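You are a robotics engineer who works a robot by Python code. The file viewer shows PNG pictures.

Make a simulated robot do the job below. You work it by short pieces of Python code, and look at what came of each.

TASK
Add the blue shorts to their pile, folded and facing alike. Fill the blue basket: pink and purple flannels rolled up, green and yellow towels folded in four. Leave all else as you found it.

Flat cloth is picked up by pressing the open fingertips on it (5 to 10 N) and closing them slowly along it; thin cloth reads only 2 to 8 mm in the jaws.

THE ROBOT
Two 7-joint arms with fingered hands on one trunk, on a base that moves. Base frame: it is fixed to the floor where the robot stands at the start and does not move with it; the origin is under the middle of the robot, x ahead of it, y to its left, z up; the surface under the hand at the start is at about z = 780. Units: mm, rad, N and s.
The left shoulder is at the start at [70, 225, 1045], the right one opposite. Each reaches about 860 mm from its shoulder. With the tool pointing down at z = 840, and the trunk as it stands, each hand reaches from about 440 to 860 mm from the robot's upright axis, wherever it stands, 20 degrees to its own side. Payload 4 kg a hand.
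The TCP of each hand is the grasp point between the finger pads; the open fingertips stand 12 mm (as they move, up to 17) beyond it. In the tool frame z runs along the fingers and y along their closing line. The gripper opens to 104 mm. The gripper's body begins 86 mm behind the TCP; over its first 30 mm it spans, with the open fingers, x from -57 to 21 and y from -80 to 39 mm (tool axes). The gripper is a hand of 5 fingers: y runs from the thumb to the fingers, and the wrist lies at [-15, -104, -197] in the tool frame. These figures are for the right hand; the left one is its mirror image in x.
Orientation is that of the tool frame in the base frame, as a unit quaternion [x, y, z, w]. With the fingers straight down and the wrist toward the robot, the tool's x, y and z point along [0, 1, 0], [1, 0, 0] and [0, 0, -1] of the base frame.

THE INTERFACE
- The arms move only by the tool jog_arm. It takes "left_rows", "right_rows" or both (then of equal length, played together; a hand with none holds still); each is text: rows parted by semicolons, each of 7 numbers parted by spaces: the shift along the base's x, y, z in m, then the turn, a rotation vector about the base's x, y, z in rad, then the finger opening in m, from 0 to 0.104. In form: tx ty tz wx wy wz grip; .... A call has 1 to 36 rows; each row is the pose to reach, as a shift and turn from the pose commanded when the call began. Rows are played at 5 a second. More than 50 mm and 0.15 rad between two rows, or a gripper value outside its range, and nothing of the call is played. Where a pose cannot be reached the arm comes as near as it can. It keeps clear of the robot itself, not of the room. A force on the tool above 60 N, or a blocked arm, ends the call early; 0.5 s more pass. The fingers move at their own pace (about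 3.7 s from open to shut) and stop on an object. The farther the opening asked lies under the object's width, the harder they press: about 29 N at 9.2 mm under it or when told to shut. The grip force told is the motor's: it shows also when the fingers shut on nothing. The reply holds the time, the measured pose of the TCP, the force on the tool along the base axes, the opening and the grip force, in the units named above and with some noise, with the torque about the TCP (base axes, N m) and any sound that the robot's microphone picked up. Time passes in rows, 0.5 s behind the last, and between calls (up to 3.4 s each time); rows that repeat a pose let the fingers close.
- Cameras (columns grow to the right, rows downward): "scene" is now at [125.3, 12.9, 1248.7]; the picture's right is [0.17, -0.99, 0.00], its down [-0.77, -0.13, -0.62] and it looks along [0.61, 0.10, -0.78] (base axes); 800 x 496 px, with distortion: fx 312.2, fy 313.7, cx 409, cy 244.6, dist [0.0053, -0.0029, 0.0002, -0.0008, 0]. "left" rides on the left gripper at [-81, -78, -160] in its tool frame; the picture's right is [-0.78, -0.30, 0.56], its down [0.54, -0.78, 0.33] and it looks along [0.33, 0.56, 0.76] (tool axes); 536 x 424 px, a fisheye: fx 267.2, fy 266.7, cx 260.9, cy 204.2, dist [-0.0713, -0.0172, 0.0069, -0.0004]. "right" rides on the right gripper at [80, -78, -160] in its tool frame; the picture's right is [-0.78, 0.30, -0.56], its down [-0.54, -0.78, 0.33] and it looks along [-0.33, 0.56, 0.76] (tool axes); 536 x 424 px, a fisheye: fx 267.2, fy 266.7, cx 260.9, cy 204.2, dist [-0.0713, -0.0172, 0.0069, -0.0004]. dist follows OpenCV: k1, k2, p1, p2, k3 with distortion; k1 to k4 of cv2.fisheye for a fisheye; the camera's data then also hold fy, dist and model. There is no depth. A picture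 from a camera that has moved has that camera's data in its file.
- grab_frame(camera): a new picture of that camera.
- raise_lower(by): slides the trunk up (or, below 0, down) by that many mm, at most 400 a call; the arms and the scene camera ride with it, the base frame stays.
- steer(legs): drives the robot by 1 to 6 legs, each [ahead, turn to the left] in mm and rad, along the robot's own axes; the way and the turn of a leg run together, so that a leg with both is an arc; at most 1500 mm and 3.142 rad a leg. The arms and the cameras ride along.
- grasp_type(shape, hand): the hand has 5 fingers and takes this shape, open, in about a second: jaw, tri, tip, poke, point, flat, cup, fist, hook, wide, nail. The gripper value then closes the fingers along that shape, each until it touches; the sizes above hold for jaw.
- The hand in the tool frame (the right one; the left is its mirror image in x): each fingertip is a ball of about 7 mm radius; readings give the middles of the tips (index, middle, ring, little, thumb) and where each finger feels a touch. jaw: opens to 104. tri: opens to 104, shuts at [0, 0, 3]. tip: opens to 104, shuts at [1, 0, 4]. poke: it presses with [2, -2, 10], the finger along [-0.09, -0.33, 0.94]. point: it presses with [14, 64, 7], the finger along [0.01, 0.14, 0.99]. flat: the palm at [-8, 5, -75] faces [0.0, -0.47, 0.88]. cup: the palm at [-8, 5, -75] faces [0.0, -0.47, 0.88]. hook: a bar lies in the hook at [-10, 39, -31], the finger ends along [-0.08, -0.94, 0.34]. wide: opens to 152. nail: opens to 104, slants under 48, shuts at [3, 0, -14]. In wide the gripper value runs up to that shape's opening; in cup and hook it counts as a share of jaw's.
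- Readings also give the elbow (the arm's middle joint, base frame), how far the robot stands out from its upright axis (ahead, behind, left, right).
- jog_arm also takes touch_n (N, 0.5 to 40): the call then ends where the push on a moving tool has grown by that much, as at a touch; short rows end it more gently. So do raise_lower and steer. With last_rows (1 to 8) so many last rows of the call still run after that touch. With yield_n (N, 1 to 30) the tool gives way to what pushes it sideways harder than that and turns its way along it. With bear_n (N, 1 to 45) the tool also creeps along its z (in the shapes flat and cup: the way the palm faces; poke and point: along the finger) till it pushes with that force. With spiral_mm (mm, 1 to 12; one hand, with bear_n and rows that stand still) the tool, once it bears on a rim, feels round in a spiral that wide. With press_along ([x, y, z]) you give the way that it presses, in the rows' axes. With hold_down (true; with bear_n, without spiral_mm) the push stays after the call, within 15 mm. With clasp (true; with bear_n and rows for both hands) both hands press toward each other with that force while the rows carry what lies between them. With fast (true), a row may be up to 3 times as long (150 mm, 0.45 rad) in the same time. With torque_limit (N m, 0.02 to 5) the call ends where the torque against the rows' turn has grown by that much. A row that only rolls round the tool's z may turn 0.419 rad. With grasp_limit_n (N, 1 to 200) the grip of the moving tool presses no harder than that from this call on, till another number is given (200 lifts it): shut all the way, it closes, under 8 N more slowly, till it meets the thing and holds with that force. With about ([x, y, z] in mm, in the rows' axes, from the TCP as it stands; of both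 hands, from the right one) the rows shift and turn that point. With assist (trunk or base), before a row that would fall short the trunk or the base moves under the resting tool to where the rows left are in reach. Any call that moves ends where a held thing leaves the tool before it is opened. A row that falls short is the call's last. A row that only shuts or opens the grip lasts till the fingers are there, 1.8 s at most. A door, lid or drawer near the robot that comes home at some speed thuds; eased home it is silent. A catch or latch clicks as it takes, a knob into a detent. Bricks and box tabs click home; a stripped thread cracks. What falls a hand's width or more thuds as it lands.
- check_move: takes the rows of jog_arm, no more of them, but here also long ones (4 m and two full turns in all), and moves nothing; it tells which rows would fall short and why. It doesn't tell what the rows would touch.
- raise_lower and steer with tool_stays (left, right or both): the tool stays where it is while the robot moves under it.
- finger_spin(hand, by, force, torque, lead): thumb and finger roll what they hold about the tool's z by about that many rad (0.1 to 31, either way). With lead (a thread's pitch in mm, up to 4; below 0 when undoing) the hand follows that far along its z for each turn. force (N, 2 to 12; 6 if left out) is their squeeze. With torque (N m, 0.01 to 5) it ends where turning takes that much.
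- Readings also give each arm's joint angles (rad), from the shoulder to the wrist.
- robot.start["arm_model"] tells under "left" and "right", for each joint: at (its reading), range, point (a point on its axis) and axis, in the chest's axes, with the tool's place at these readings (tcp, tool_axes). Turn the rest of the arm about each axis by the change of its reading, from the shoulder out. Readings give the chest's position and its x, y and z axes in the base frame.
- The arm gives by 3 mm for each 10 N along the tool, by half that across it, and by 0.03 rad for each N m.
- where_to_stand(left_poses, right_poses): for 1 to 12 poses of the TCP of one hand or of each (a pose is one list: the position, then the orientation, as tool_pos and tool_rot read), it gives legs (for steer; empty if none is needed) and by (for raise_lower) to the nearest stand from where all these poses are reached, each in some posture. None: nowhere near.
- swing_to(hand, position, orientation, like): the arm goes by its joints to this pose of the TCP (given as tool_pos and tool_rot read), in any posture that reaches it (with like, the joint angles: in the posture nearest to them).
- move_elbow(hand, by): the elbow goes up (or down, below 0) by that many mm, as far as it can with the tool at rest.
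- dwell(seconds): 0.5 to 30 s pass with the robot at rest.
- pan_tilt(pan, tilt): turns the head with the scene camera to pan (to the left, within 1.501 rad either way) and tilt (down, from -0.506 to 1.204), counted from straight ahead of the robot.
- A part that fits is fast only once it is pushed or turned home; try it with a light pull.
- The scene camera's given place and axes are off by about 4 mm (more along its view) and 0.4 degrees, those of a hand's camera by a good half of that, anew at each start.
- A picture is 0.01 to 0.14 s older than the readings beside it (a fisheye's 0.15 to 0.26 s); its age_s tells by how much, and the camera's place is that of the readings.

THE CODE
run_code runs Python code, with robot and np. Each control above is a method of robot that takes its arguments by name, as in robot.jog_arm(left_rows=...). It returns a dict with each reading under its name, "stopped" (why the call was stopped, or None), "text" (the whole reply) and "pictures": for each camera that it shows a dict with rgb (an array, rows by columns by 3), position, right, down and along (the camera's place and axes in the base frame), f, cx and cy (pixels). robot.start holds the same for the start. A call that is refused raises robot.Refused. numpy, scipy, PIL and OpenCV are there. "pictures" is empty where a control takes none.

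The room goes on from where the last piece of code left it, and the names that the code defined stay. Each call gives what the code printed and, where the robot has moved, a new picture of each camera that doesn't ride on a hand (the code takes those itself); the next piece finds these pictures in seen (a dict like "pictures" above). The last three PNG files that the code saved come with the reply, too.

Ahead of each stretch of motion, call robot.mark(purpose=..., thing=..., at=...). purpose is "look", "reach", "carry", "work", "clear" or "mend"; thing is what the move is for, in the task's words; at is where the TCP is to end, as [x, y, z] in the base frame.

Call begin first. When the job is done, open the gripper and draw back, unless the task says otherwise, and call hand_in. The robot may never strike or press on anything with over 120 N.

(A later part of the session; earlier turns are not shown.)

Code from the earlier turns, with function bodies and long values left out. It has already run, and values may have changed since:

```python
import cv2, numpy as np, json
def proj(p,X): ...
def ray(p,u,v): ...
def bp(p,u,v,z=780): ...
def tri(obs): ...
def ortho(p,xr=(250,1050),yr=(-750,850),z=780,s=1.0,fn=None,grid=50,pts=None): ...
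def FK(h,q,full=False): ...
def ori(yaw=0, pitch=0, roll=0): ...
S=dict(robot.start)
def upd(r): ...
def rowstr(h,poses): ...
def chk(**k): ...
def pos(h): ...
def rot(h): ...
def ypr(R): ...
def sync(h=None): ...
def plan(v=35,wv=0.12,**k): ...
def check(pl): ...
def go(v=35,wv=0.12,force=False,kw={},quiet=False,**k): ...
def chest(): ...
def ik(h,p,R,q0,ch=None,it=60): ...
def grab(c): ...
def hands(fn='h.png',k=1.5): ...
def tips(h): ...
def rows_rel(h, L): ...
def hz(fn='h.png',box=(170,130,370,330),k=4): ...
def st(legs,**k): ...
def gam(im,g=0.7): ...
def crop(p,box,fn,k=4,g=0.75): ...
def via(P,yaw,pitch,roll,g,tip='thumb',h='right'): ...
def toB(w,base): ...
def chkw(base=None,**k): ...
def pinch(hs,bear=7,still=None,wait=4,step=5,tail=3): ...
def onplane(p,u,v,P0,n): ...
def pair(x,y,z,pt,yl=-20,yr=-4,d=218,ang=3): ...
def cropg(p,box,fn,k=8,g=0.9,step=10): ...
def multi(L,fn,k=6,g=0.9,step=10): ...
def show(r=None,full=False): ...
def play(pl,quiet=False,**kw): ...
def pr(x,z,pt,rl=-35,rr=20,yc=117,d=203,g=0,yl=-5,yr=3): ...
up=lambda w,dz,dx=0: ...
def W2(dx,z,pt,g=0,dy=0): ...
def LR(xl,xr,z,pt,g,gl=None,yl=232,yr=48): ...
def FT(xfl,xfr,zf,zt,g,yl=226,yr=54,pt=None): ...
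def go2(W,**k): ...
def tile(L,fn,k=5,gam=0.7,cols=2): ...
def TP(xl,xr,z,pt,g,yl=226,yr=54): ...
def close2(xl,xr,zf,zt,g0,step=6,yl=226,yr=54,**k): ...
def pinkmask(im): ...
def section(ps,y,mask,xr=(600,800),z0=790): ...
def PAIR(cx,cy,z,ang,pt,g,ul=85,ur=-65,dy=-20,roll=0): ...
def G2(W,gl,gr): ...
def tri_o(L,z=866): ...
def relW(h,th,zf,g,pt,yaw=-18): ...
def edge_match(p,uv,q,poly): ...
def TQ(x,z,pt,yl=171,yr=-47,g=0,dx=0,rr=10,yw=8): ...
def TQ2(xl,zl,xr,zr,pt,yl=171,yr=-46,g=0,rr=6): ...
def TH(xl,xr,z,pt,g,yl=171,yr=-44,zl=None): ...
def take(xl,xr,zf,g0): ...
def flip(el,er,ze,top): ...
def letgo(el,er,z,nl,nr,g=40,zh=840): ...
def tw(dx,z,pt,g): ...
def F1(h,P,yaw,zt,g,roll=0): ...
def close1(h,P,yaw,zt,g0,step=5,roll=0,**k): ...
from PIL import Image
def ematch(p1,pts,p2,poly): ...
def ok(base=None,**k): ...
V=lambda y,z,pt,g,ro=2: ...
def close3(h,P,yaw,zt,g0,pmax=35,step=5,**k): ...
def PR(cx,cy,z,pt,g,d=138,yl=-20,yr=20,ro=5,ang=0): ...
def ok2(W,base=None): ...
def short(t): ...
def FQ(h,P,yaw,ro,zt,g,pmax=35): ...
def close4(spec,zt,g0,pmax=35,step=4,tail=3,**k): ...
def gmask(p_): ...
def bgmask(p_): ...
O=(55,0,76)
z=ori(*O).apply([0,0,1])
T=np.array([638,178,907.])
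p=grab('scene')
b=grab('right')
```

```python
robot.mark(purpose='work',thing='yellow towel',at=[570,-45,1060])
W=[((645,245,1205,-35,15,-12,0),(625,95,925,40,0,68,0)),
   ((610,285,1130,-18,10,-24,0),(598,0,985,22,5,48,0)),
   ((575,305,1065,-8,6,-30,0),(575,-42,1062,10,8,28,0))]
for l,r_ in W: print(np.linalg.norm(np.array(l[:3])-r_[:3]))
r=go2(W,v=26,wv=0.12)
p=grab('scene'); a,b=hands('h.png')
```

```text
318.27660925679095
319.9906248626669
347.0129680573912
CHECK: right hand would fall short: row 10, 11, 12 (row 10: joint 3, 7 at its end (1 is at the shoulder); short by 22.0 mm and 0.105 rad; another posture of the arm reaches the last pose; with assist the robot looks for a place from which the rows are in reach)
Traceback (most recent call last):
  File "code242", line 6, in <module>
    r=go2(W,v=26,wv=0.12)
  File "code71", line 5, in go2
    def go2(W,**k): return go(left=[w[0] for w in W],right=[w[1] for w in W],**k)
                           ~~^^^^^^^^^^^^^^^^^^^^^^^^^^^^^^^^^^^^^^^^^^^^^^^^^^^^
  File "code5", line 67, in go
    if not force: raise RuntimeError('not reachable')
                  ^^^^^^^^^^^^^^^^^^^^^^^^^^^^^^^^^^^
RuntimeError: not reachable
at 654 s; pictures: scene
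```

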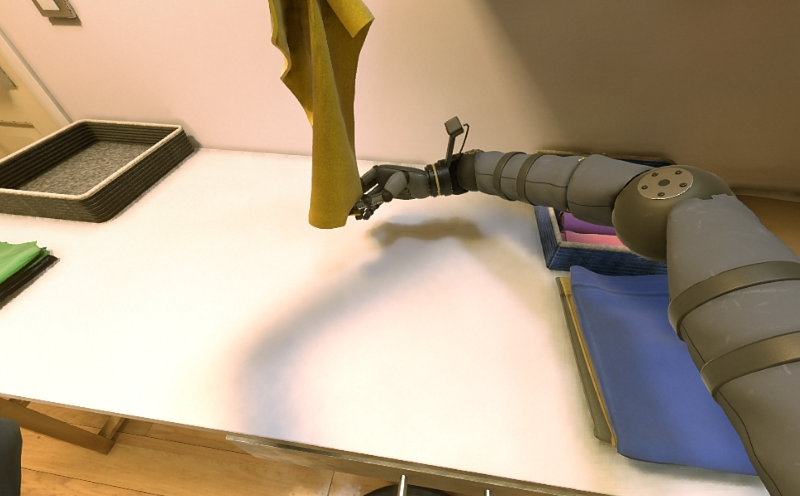

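```python
def trial(W,**k):
    pl=plan(k.get('v',26),k.get('wv',0.12),left=[w[0] for w in W],right=[w[1] for w in W]); c=check(pl)
    return 'OK' if 'every row is in reach' in c else c[:140]
Ls=[(645,245,1205,-35,15,-12,0),(610,285,1130,-18,10,-24,0),(575,305,1065,-8,6,-30,0)]
for mid1,mid2 in (((40,10,62),(20,10,45)),((45,-10,62),(25,-10,45)),((45,0,55),(30,0,35)),((48,5,50),(35,5,30)),((35,-15,70),(15,-15,50)),((50,10,50),(35,15,30))):
    Rs=[(640,100,925,*mid1,0),(615,0,985,*mid2,0),(575,-42,1062,14,5,26,0)]
    print(mid1,mid2,trial(list(zip(Ls,Rs))))
```

```text
(40, 10, 62) (20, 10, 45) right hand would fall short: row 10 (row 10: joint 3 at its end (1 is at the shoulder); short by 24.0 mm and 0.087 rad; another posture of t
(45, -10, 62) (25, -10, 45) right hand would fall short: row 8, 9, 10, 11, 12 (row 8: joint 3, 7 at its end (1 is at the shoulder); short by 10.0 mm and 0.035 rad; anot
(45, 0, 55) (30, 0, 35) right hand would fall short: row 9, 10, 11, 12 (row 9: joint 3, 7 at its end (1 is at the shoulder); short by 13.0 mm and 0.052 rad; another
(48, 5, 50) (35, 5, 30) right hand would fall short: row 11, 12, 13 (row 11: joint 3, 7 at its end (1 is at the shoulder); short by 26.0 mm and 0.105 rad; another p
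(35, -15, 70) (15, -15, 50) right hand would fall short: row 8, 9, 10, 11, 12, 13, 14 (row 8: joint 3, 7 at its end (1 is at the shoulder); short by 9.0 mm and 0.035 ra
(50, 10, 50) (35, 15, 30) right hand would fall short: row 11, 12, 13 (row 11: joint 3, 7 at its end (1 is at the shoulder); short by 19.0 mm and 0.087 rad; another p
at 656 s; pictures: scene
```

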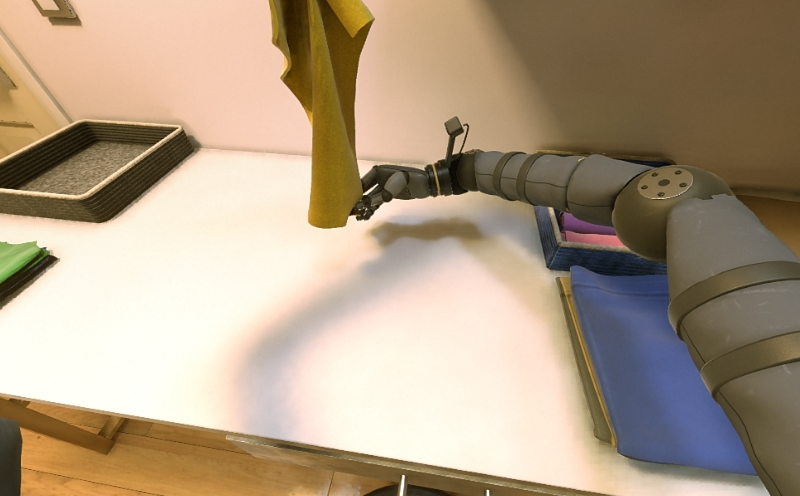

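```python
print([j['range'] for j in robot.start['arm_model']['right']['joints']] if 'joints' in robot.start['arm_model']['right'] else robot.start['arm_model']['right'].keys())
for mid1,mid2,end in (((40,20,62),(20,22,45),(12,15,26)),((35,15,62),(15,20,50),(10,12,30)),((45,25,55),(25,30,38),(14,20,26)),((40,10,62),(20,10,45),(14,12,26))):
  for xe in (575,620):
    Rs=[(640,100,925,*mid1,0),(max(615,xe+10),0,985,*mid2,0),(xe,-42,1062,*end,0)]
    print(mid1,mid2,xe,trial(list(zip(Ls,Rs))))
```

```text
dict_keys(['at', 'range', 'point', 'axis', 'slides', 'tcp', 'tool_axes'])
(40, 20, 62) (20, 22, 45) 575 OK
(40, 20, 62) (20, 22, 45) 620 OK
(35, 15, 62) (15, 20, 50) 575 OK
(35, 15, 62) (15, 20, 50) 620 OK
(45, 25, 55) (25, 30, 38) 575 OK
(45, 25, 55) (25, 30, 38) 620 OK
(40, 10, 62) (20, 10, 45) 575 OK
(40, 10, 62) (20, 10, 45) 620 right hand would fall short: row 10, 11, 12 (row 10: joint 3, 7 at its end (1 is at the shoulder); short by 13.0 mm and 0.052 rad; another p
at 656 s; pictures: scene
```

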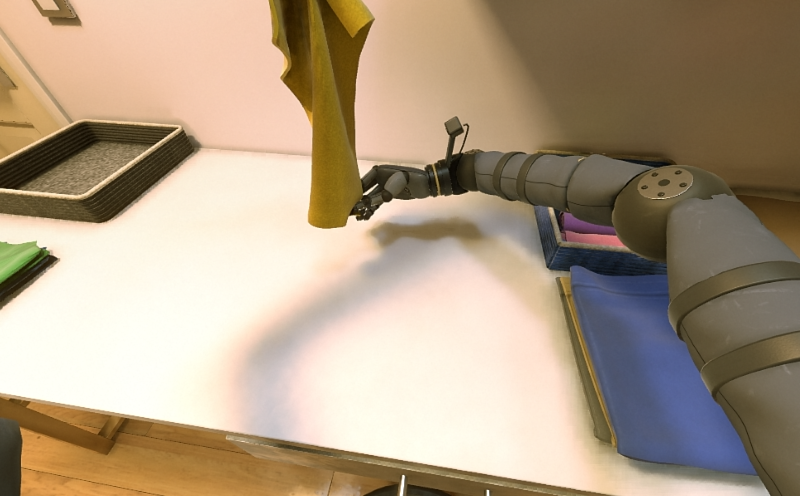

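```python
robot.mark(purpose='work',thing='yellow towel',at=[580,-42,1062])
Rs=[(640,100,925,40,20,62,0),(615,0,985,20,22,45,0),(580,-42,1062,12,15,26,0)]
Ls[-1]=(580,305,1065,-8,6,-30,0)
r=go2(list(zip(Ls,Rs)),v=26,wv=0.12)
p=grab('scene'); a,b=hands('h.png')
```

```text
left [579.2, 305.2, 1065.2] ypr [-8.0, 6.0, -29.0] w 1.6 gf 29.2 F [-0.7, 0.2, 0.5] elb [235.0, 542.0, 1056.0] q [1.54, 1.28, -0.98, 1.82, 1.85, -1.23, 0.53]
right [579.9, -41.4, 1061.9] ypr [12.0, 15.0, 26.0] w 0.0 gf 29.0 F [-0.7, -0.4, -0.6] elb [324.0, -443.0, 1252.0] q [2.64, 0.81, -2.24, 2.22, 1.39, -0.61, 1.58]
t 659.1 base [93.5, -6.2, 0.073] chest z 1048.6
at 659 s; pictures: scene, h.png
```

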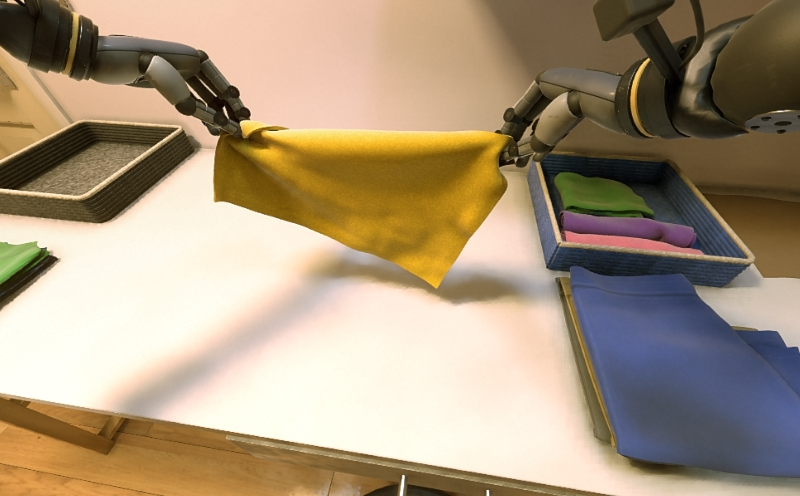

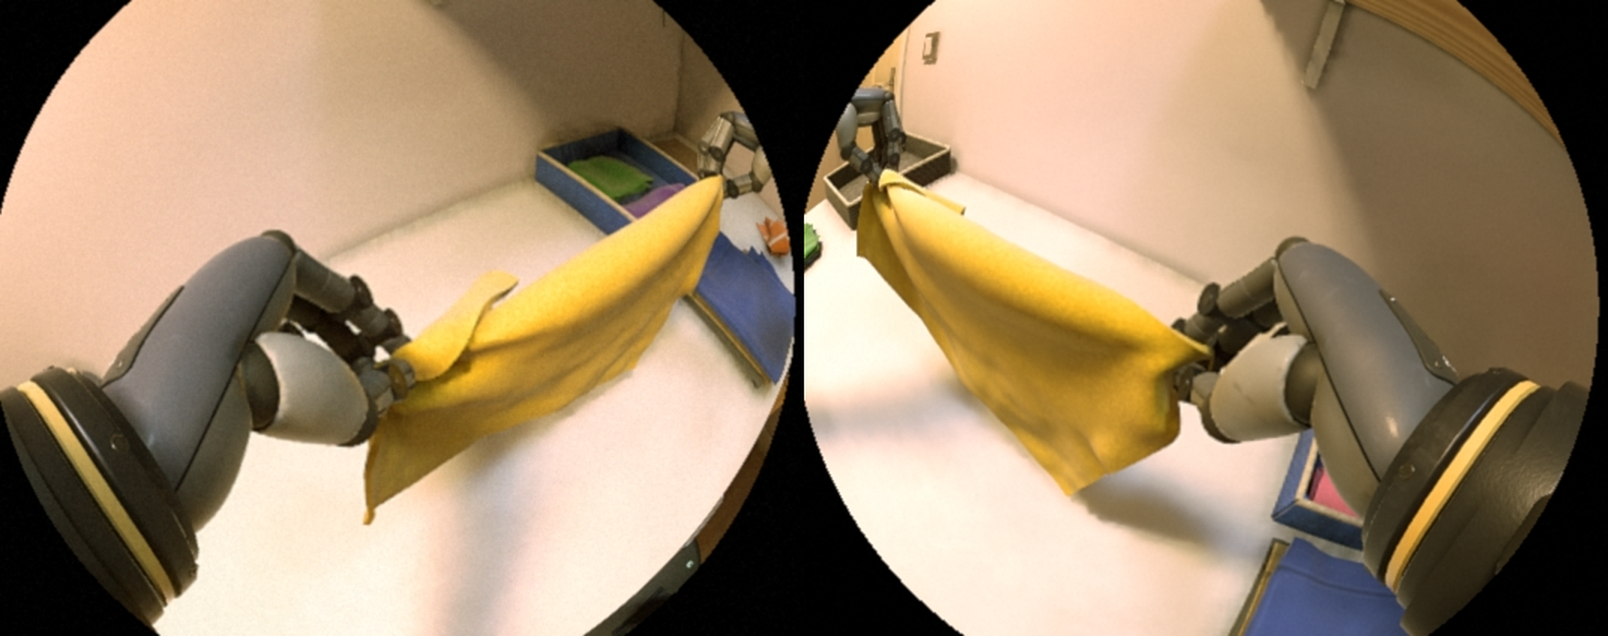

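```python
p=grab('scene'); a,b=hands('h.png')
multi([(p,(195,100,535,300))],'t.png',5,0.8,20)
multi([(a,(230,160,380,360)),(b,(20,100,130,190))],'t2.png',5,0.8,10)
```

```text
at 661 s; pictures: h.png, t.png, t2.png
```

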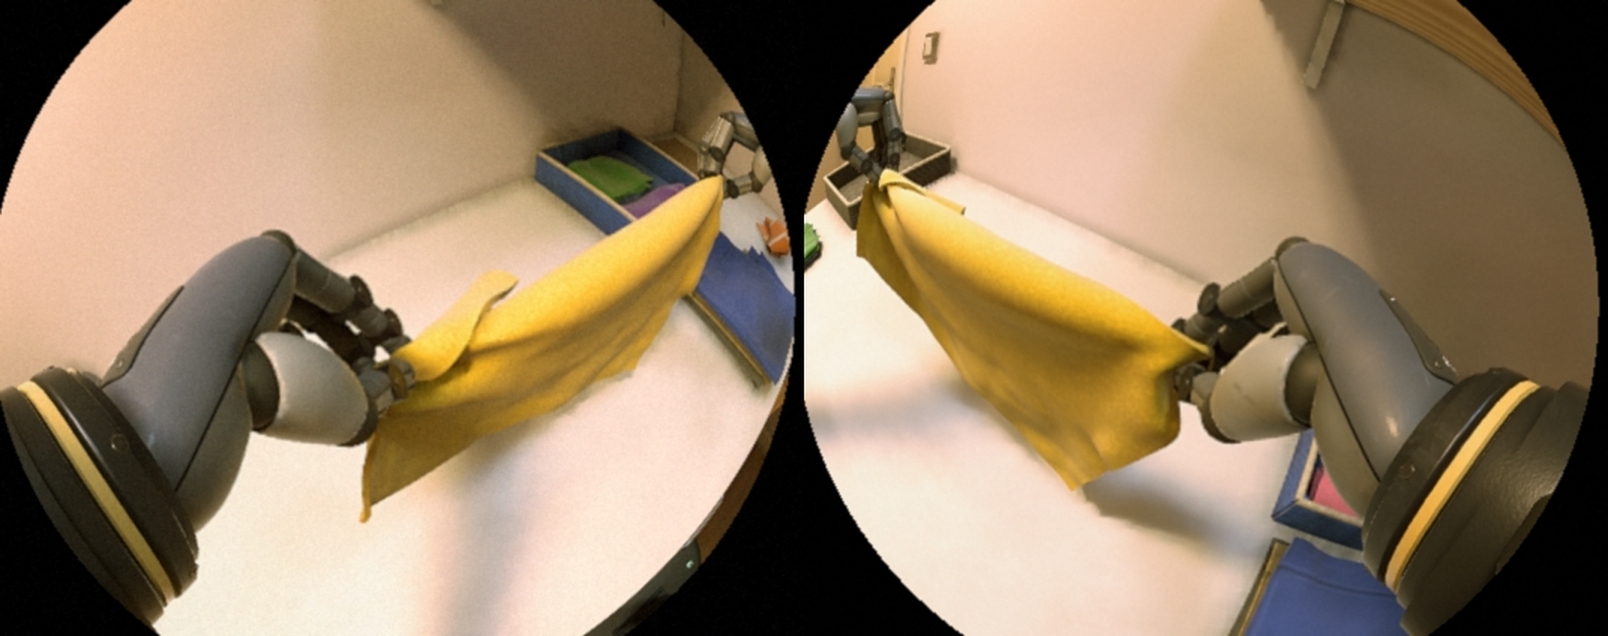

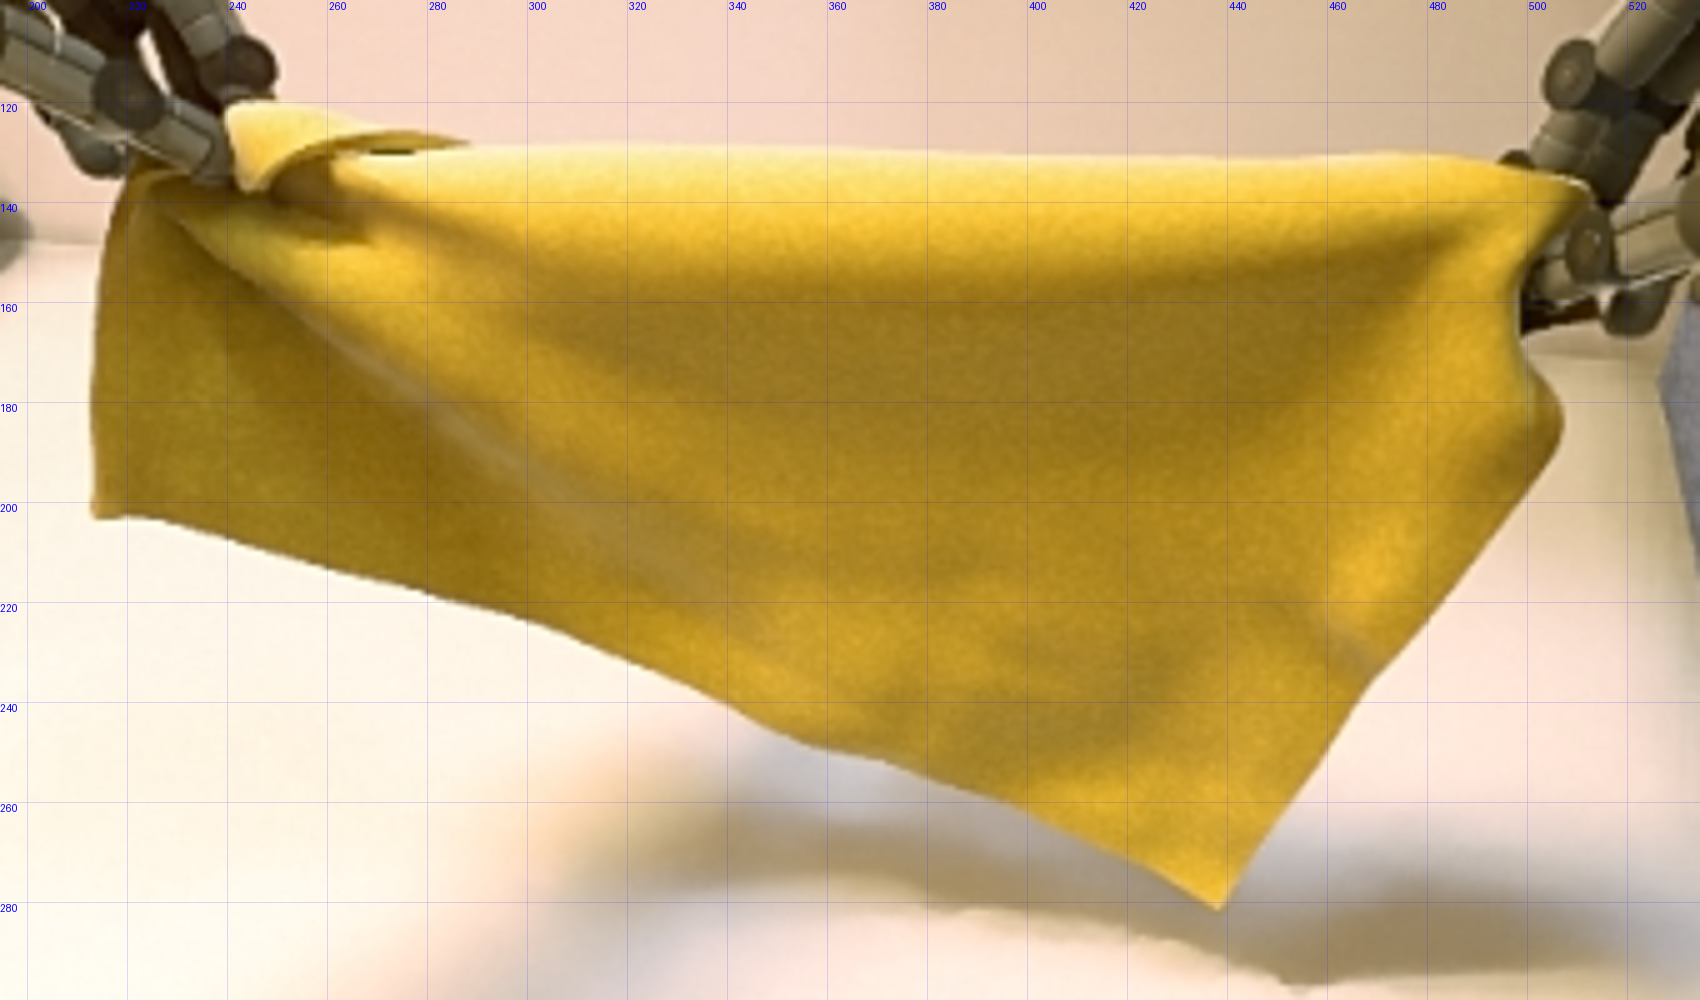

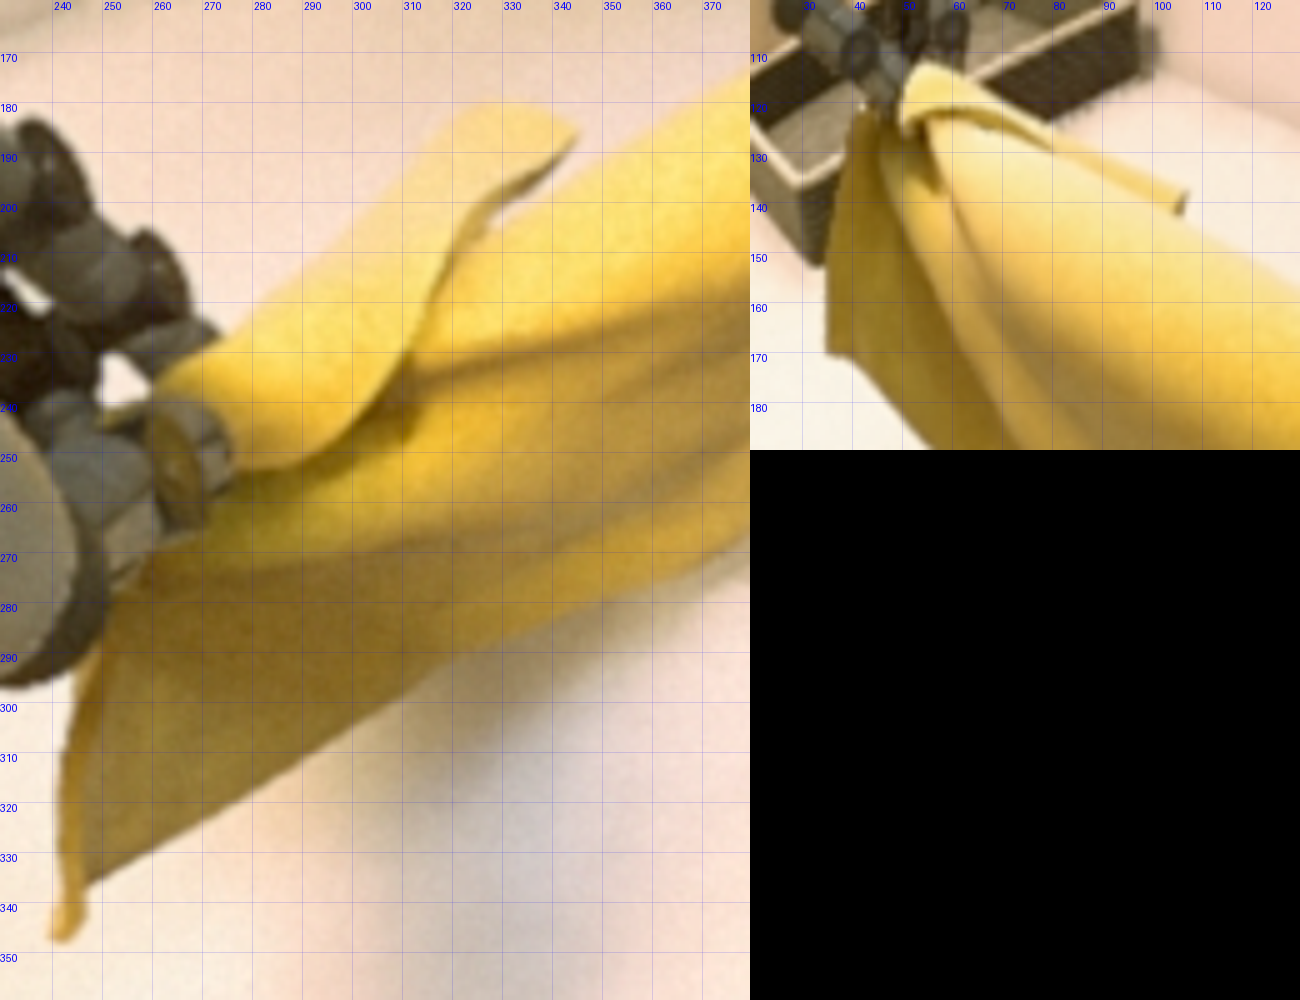

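```python
P0_=tri([(p,213,203),(a,240,347),(b,35,170)]); U_=tri([(p,438,281),(b,179,327),(a,423,247)]); Q_=tri([(p,288,128),(a,345,186),(b,106,140)])
print(P0_,U_,Q_,np.linalg.norm(P0_[0]-U_[0]),np.linalg.norm(P0_[0]-pos('left')),np.linalg.norm(U_[0]-pos('right')),sep='\n')
```

```text
(array([543.2, 365.3, 963.2]), [[2.2, 0.4], [-0.7, 1.4], [-0.4, -0.7]])
(array([559.3,  20.6, 831.3]), [[-0.8, -1.0], [0.8, 1.1], [0.0, 0.4]])
(array([ 611.5,  219.2, 1052.5]), [[22.9, 6.1], [-9.0, 3.6], [-15.0, -9.4]])
369.4251074304506
123.74170679281906
239.676281680103
at 661 s; pictures: none, as the robot has not moved
```

```python
robot.mark(purpose='work',thing='yellow towel',at=[595,-42,850])
W=[((720,292,985,-6,10,-20,0),(720,-42,1062,14,18,20,0)),
   ((792,280,918,-5,14,-12,0),(792,-42,1038,15,20,14,0)),
   ((780,280,892,-5,14,-12,0),(780,-42,1012,15,20,14,0)),
   ((700,280,818,-5,14,-12,0),(700,-42,936,16,16,12,0)),
   ((682,280,806,-5,14,-12,0),(595,-42,850,18,10,10,0))]
for l,r_ in W: print(round(np.linalg.norm(np.array(l[:3])-r_[:3])),end=' ')
print(trial(W,v=[32,26,16,20,22]))
r=go2(W,v=[32,26,16,20,22])
p=grab('scene'); a,b=hands('h.png')
ortho(p,(520,880),(-140,380),786,2.4,'o.png')
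```

```text
343 344 344 343 336 OK
left [682.4, 279.1, 806.1] ypr [-5.0, 14.0, -13.0] w 1.6 gf 28.9 F [-1.1, 1.6, 0.0] elb [282.0, 519.0, 984.0] q [1.15, 1.09, -1.3, 1.83, 0.94, -0.69, 0.82]
right [594.6, -42.0, 850.0] ypr [18.0, 10.0, 10.0] w 0.0 gf 28.9 F [-0.3, -0.5, 0.4] elb [435.0, -413.0, 1142.0] q [1.99, 0.73, -2.14, 2.24, 0.71, -0.87, 1.74]
t 667.0 base [93.5, -6.2, 0.073] chest z 1046.9
at 667 s; pictures: scene, h.png, o.png
```

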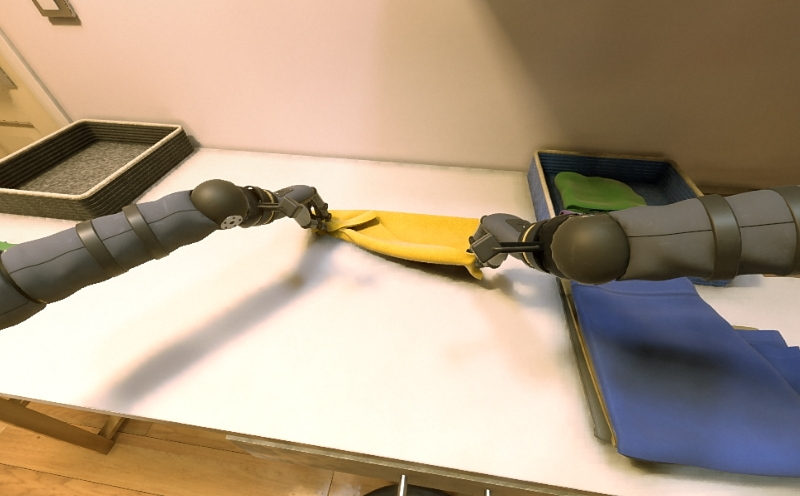

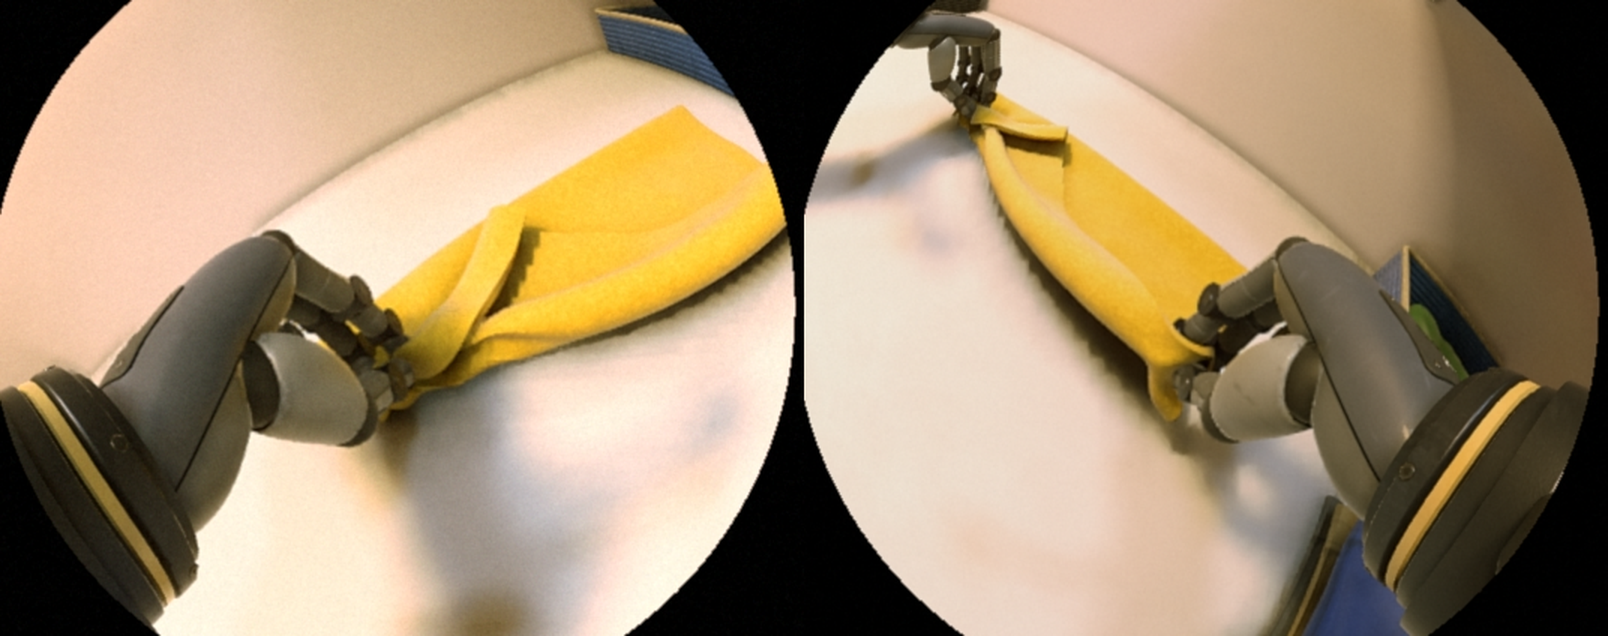

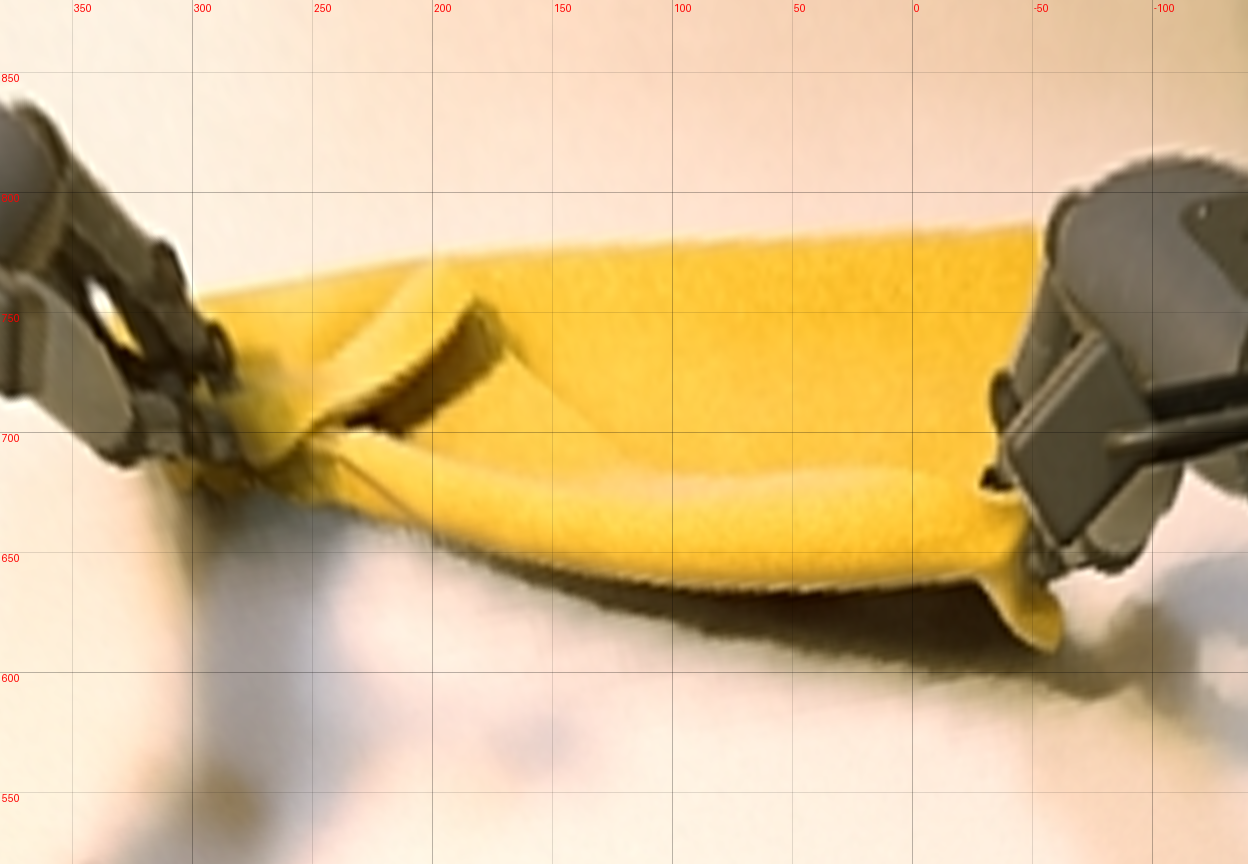

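```python
robot.mark(purpose='reach',thing='yellow towel',at=[715,225,860])
WL=[(681,280,808,-5,13,-12,16),(679,286,814,-5,10,-11,40),(682,290,845,-2,8,-8,46),(705,245,868,8,6,-2,46)]
r=go(left=WL,v=[2,3,14,20])
p=grab('scene'); a,b=hands('h.png')
ortho(a,(600,840),(80,380),790,3.5,'o.png')
```

```text
left [704.6, 244.7, 868.2] ypr [8.0, 6.0, -2.0] w 45.0 gf 0.1 F [-3.0, 2.4, -0.5] elb [364.0, 470.0, 1011.0] q [1.4, 0.83, -1.32, 1.79, 0.85, -1.29, 1.07]
right [594.7, -42.4, 849.9] ypr [18.0, 10.0, 10.0] w 0.0 gf 29.2 F [-0.2, -0.3, 0.0] elb [436.0, -413.0, 1143.0] q [1.99, 0.73, -2.14, 2.24, 0.71, -0.87, 1.74]
t 669.9 base [93.5, -6.2, 0.073] chest z 1047.9
at 670 s; pictures: scene, h.png, o.png
```

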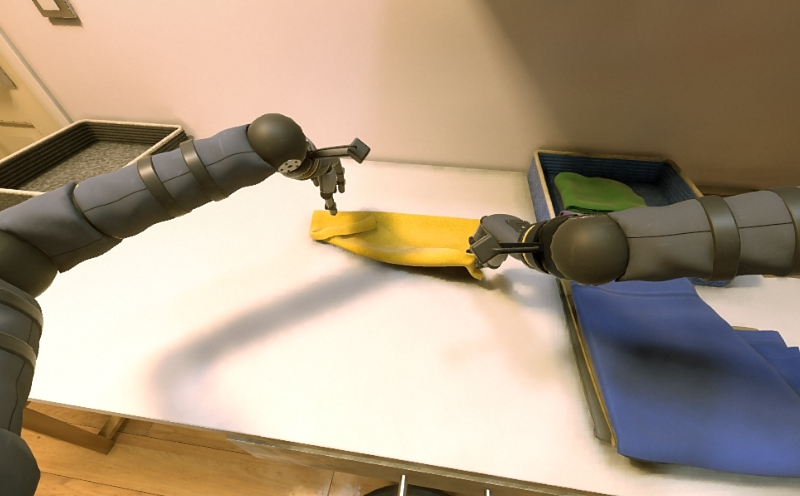

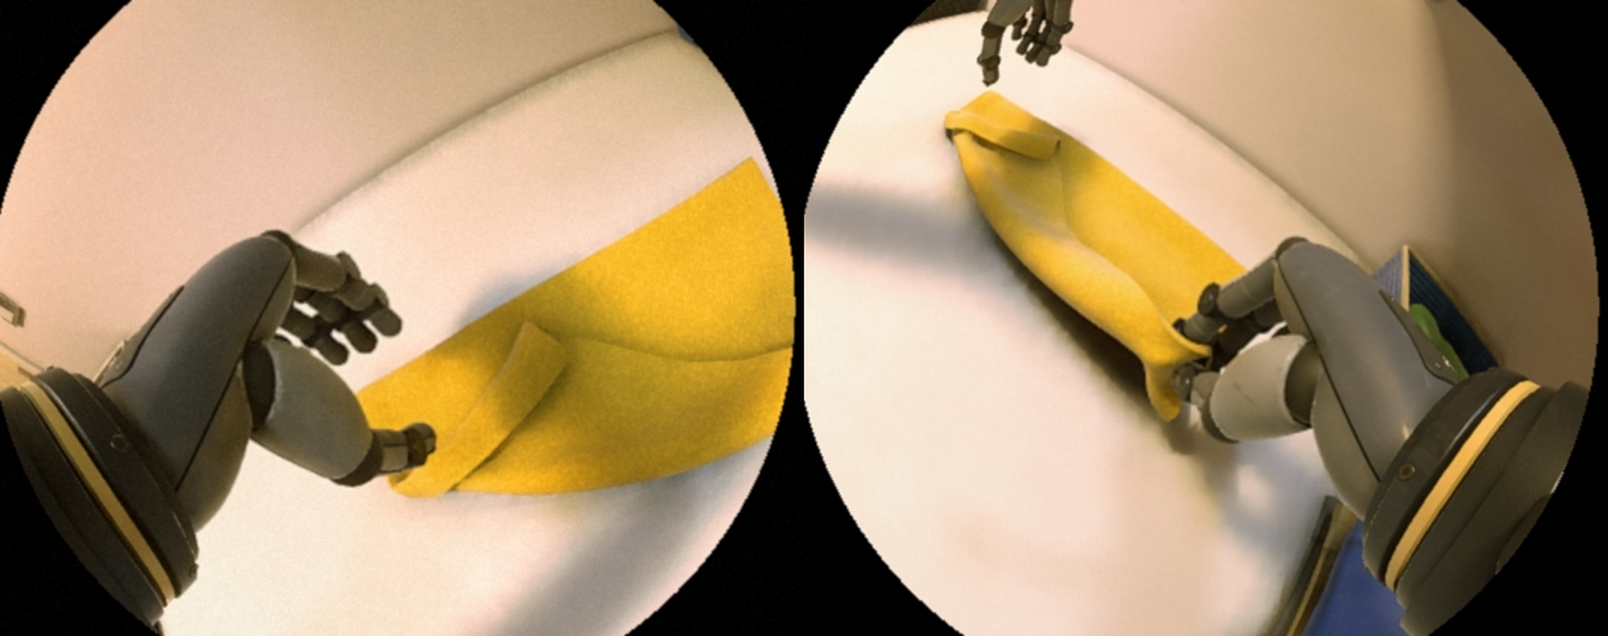

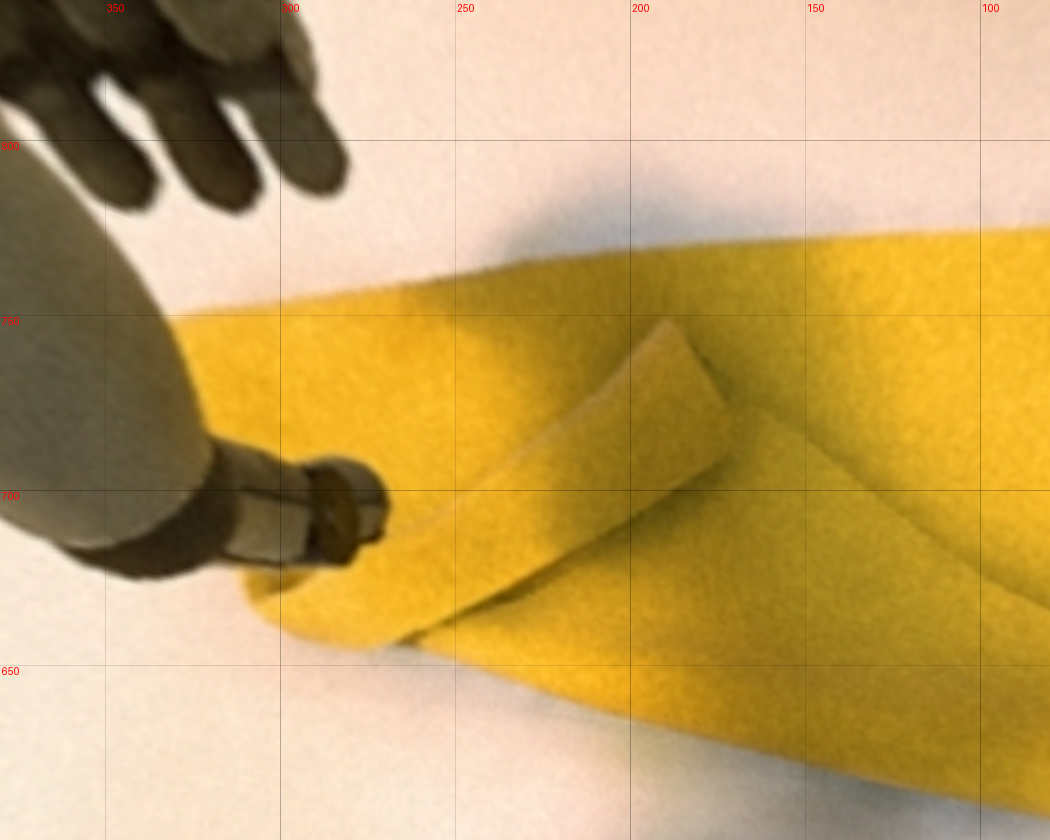

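```python
multi([(a,(320,195,400,275)),(b,(125,70,190,120)),(p,(345,200,395,245))],'t.png',9,1.2,10)
```

```text
at 670 s; pictures: t.png
```

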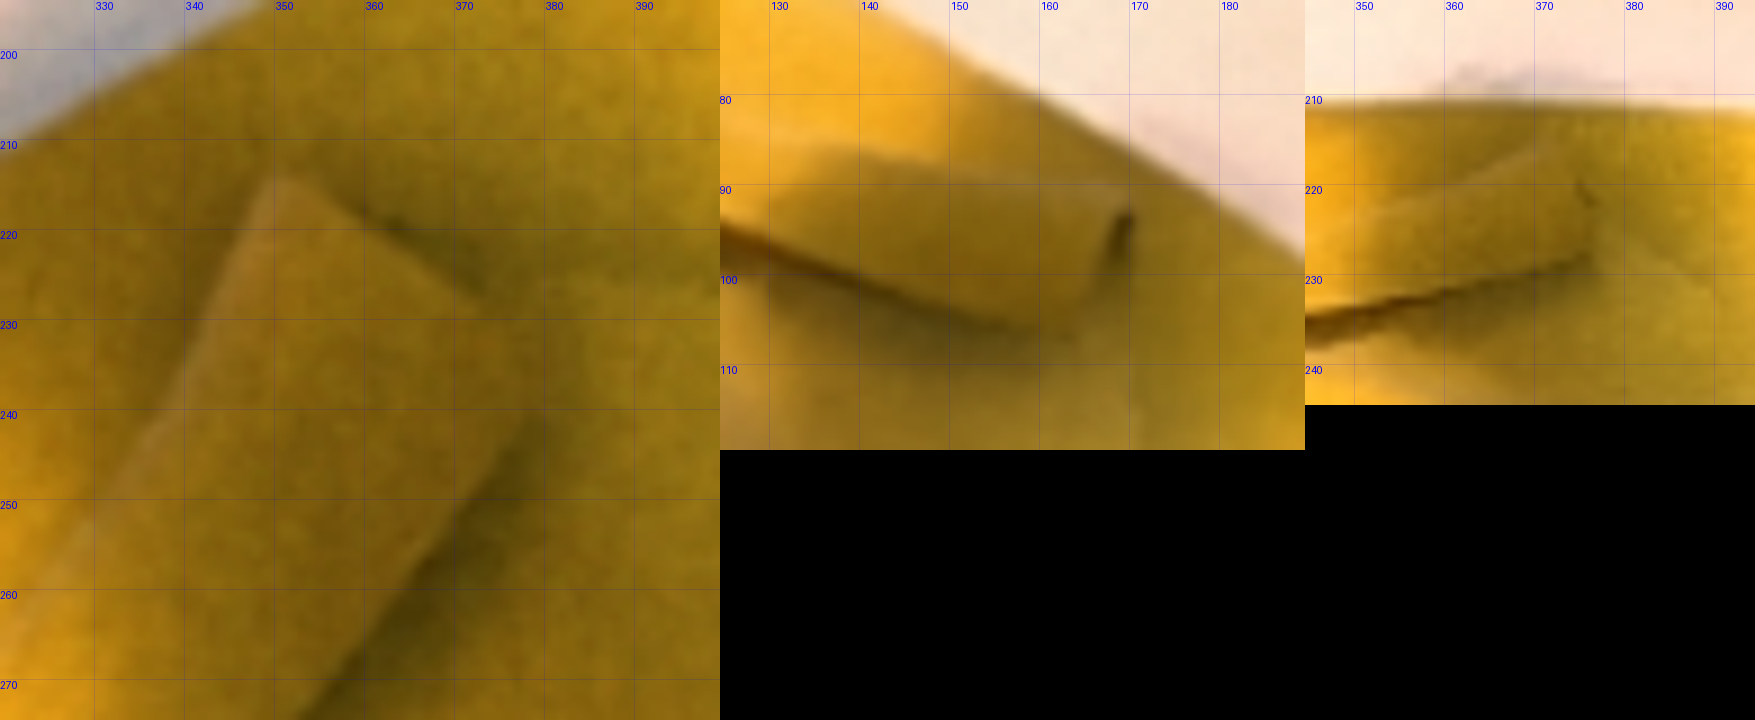

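```python
print('Q',tri([(a,380,237),(b,164,107),(p,376.5,227.5)]))
print('crest',tri([(a,350,214),(b,169,91),(p,372,215.5)]))
ematch(a,[(370,251),(360,266),(345,283),(330,299)],b,[(164,107),(150,104),(138,99.5),(125,93.5),(110,87)])
print(ok(left=[(712,200,840,45,8,0),(715,180,803,65,8,0),(720,195,803,65,25,0)]))
```

```text
Q (array([711.9, 169.5, 791.3]), [[-0.3, 0.9], [0.2, 0.2], [0.1, -0.3]])
crest (array([739.9, 188.6, 799.6]), [[0.6, 3.5], [2.7, -0.0], [-0.9, -0.3]])
(370, 251) [704.4 182.4 789.8] 0.2 [154. 105.]
(360, 266) [694.4 195.1 791. ] 0.5 [144. 102.]
(345, 283) [683.2 212.1 794.1] 0.0 [132.  97.]
(330, 299) [672.8 228.  797.4] 0.5 [121.  92.]
OK
at 670 s; pictures: scene
```

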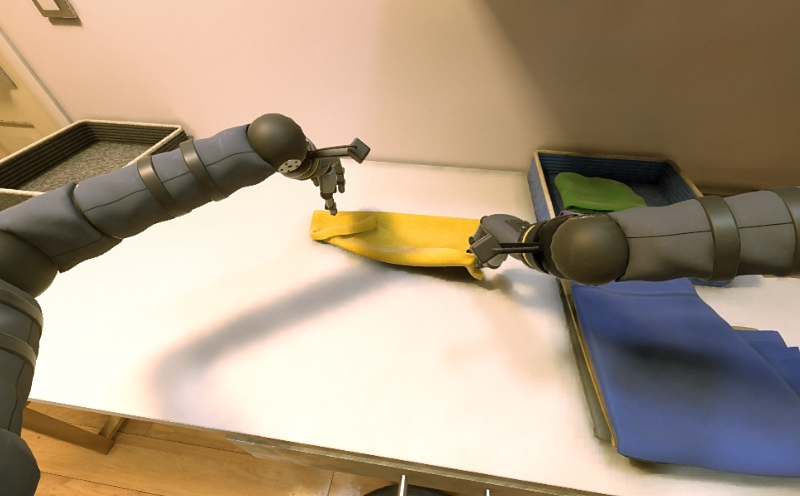

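```python
P=(717,207,803.5)
w=F1('left',P,78,799,37)
robot.mark(purpose='reach',thing='yellow towel',at=[round(v) for v in w[:3]])
r=go(left=[(710,205,850,55,6,0,40),up(w,16),w],v=[20,14,5],wv=0.13)
print(tips('left'),S['left_contact_force'])
a=grab('left')
multi([(a,(200,150,400,350))],'t.png',5,1.0,20)
```

```text
left [714.7, 182.2, 804.7] ypr [77.0, 5.0, 0.0] w 37.5 gf 0.1 F [-0.8, 2.0, 1.1] elb [469.0, 297.0, 1025.0] q [1.5, 0.21, -1.64, 1.19, 0.95, -1.93, 2.18]
right [594.7, -42.2, 849.9] ypr [18.0, 10.0, 10.0] w 0.0 gf 29.0 F [-0.7, -1.9, -0.2] elb [436.0, -413.0, 1143.0] q [1.98, 0.73, -2.14, 2.24, 0.7, -0.87, 1.74]
t 673.4 base [93.5, -6.2, 0.073] chest z 1049.3
[[726. 206. 803.]
 [710. 210. 803.]
 [693. 214. 808.]
 [680. 218. 819.]
 [710. 156. 800.]] [-0.8, 2.0, 1.1]
at 673 s; pictures: scene, t.png
```

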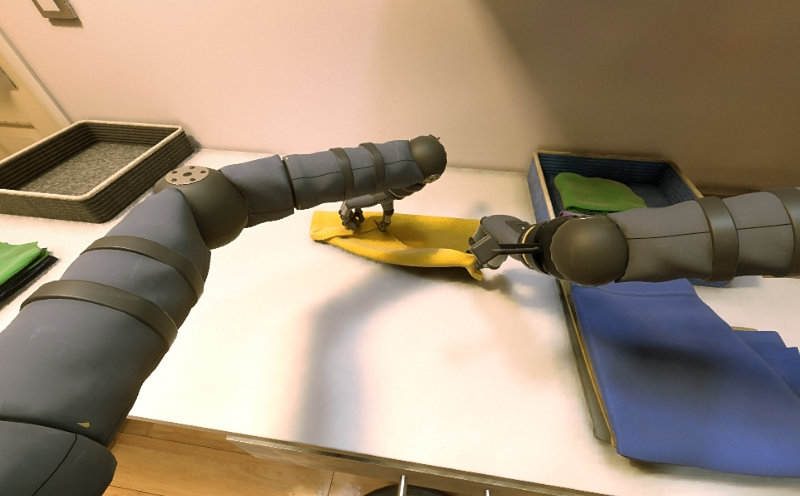

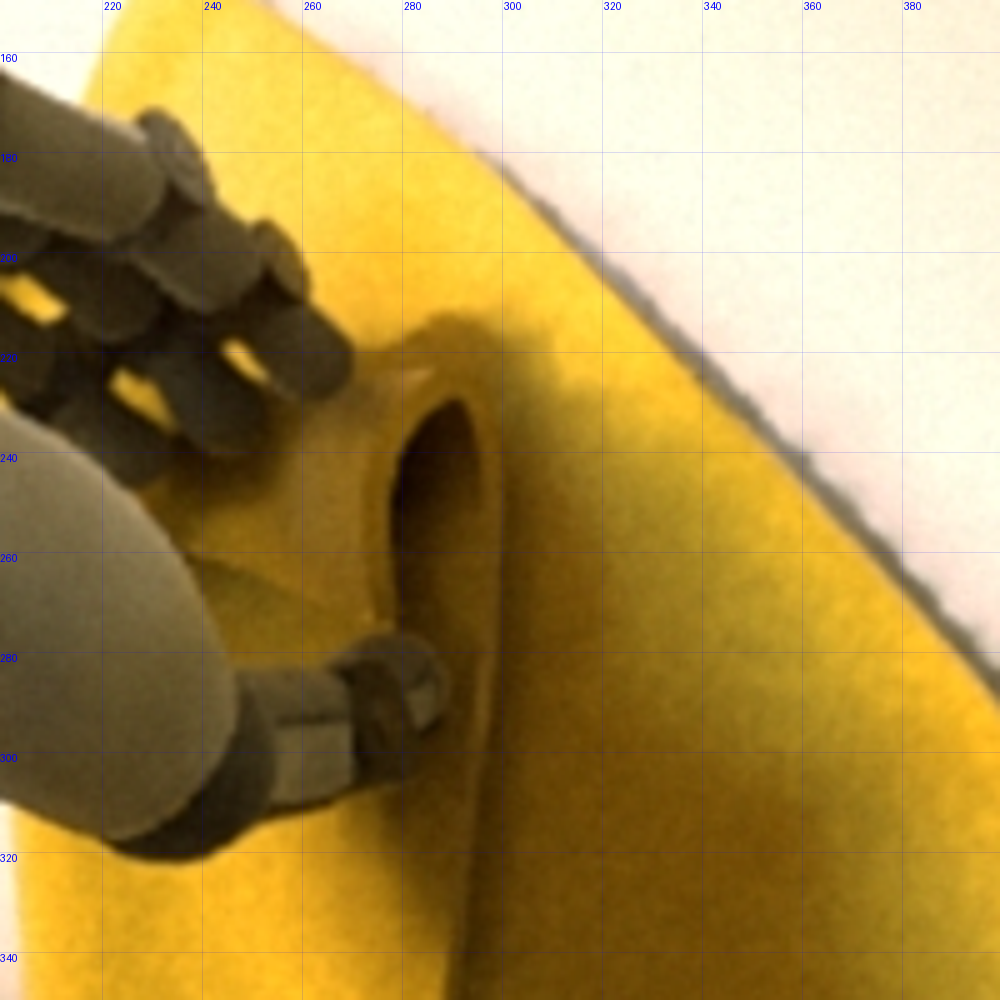

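```python
print(pos('left') if callable(pos) else pos)
```

```text
[714.7 182.2 804.7]
at 673 s; pictures: none, as the robot has not moved
```

```python
sc=grab('scene'); a,b=hands('h.png')
Image.fromarray(sc['rgb']).resize((1600,992),Image.LANCZOS).save('s.png')
ortho(sc,(500,1010),(-200,480),783,1.6,'o.png')
print(tips('left'),tips('right'))
```

```text
[[726. 206. 803.]
 [710. 210. 803.]
 [693. 214. 808.]
 [680. 218. 819.]
 [710. 156. 800.]] [[600. -31. 849.]
 [607. -49. 845.]
 [606. -68. 845.]
 [611. -85. 856.]
 [597. -43. 851.]]
at 673 s; pictures: h.png, s.png, o.png
```

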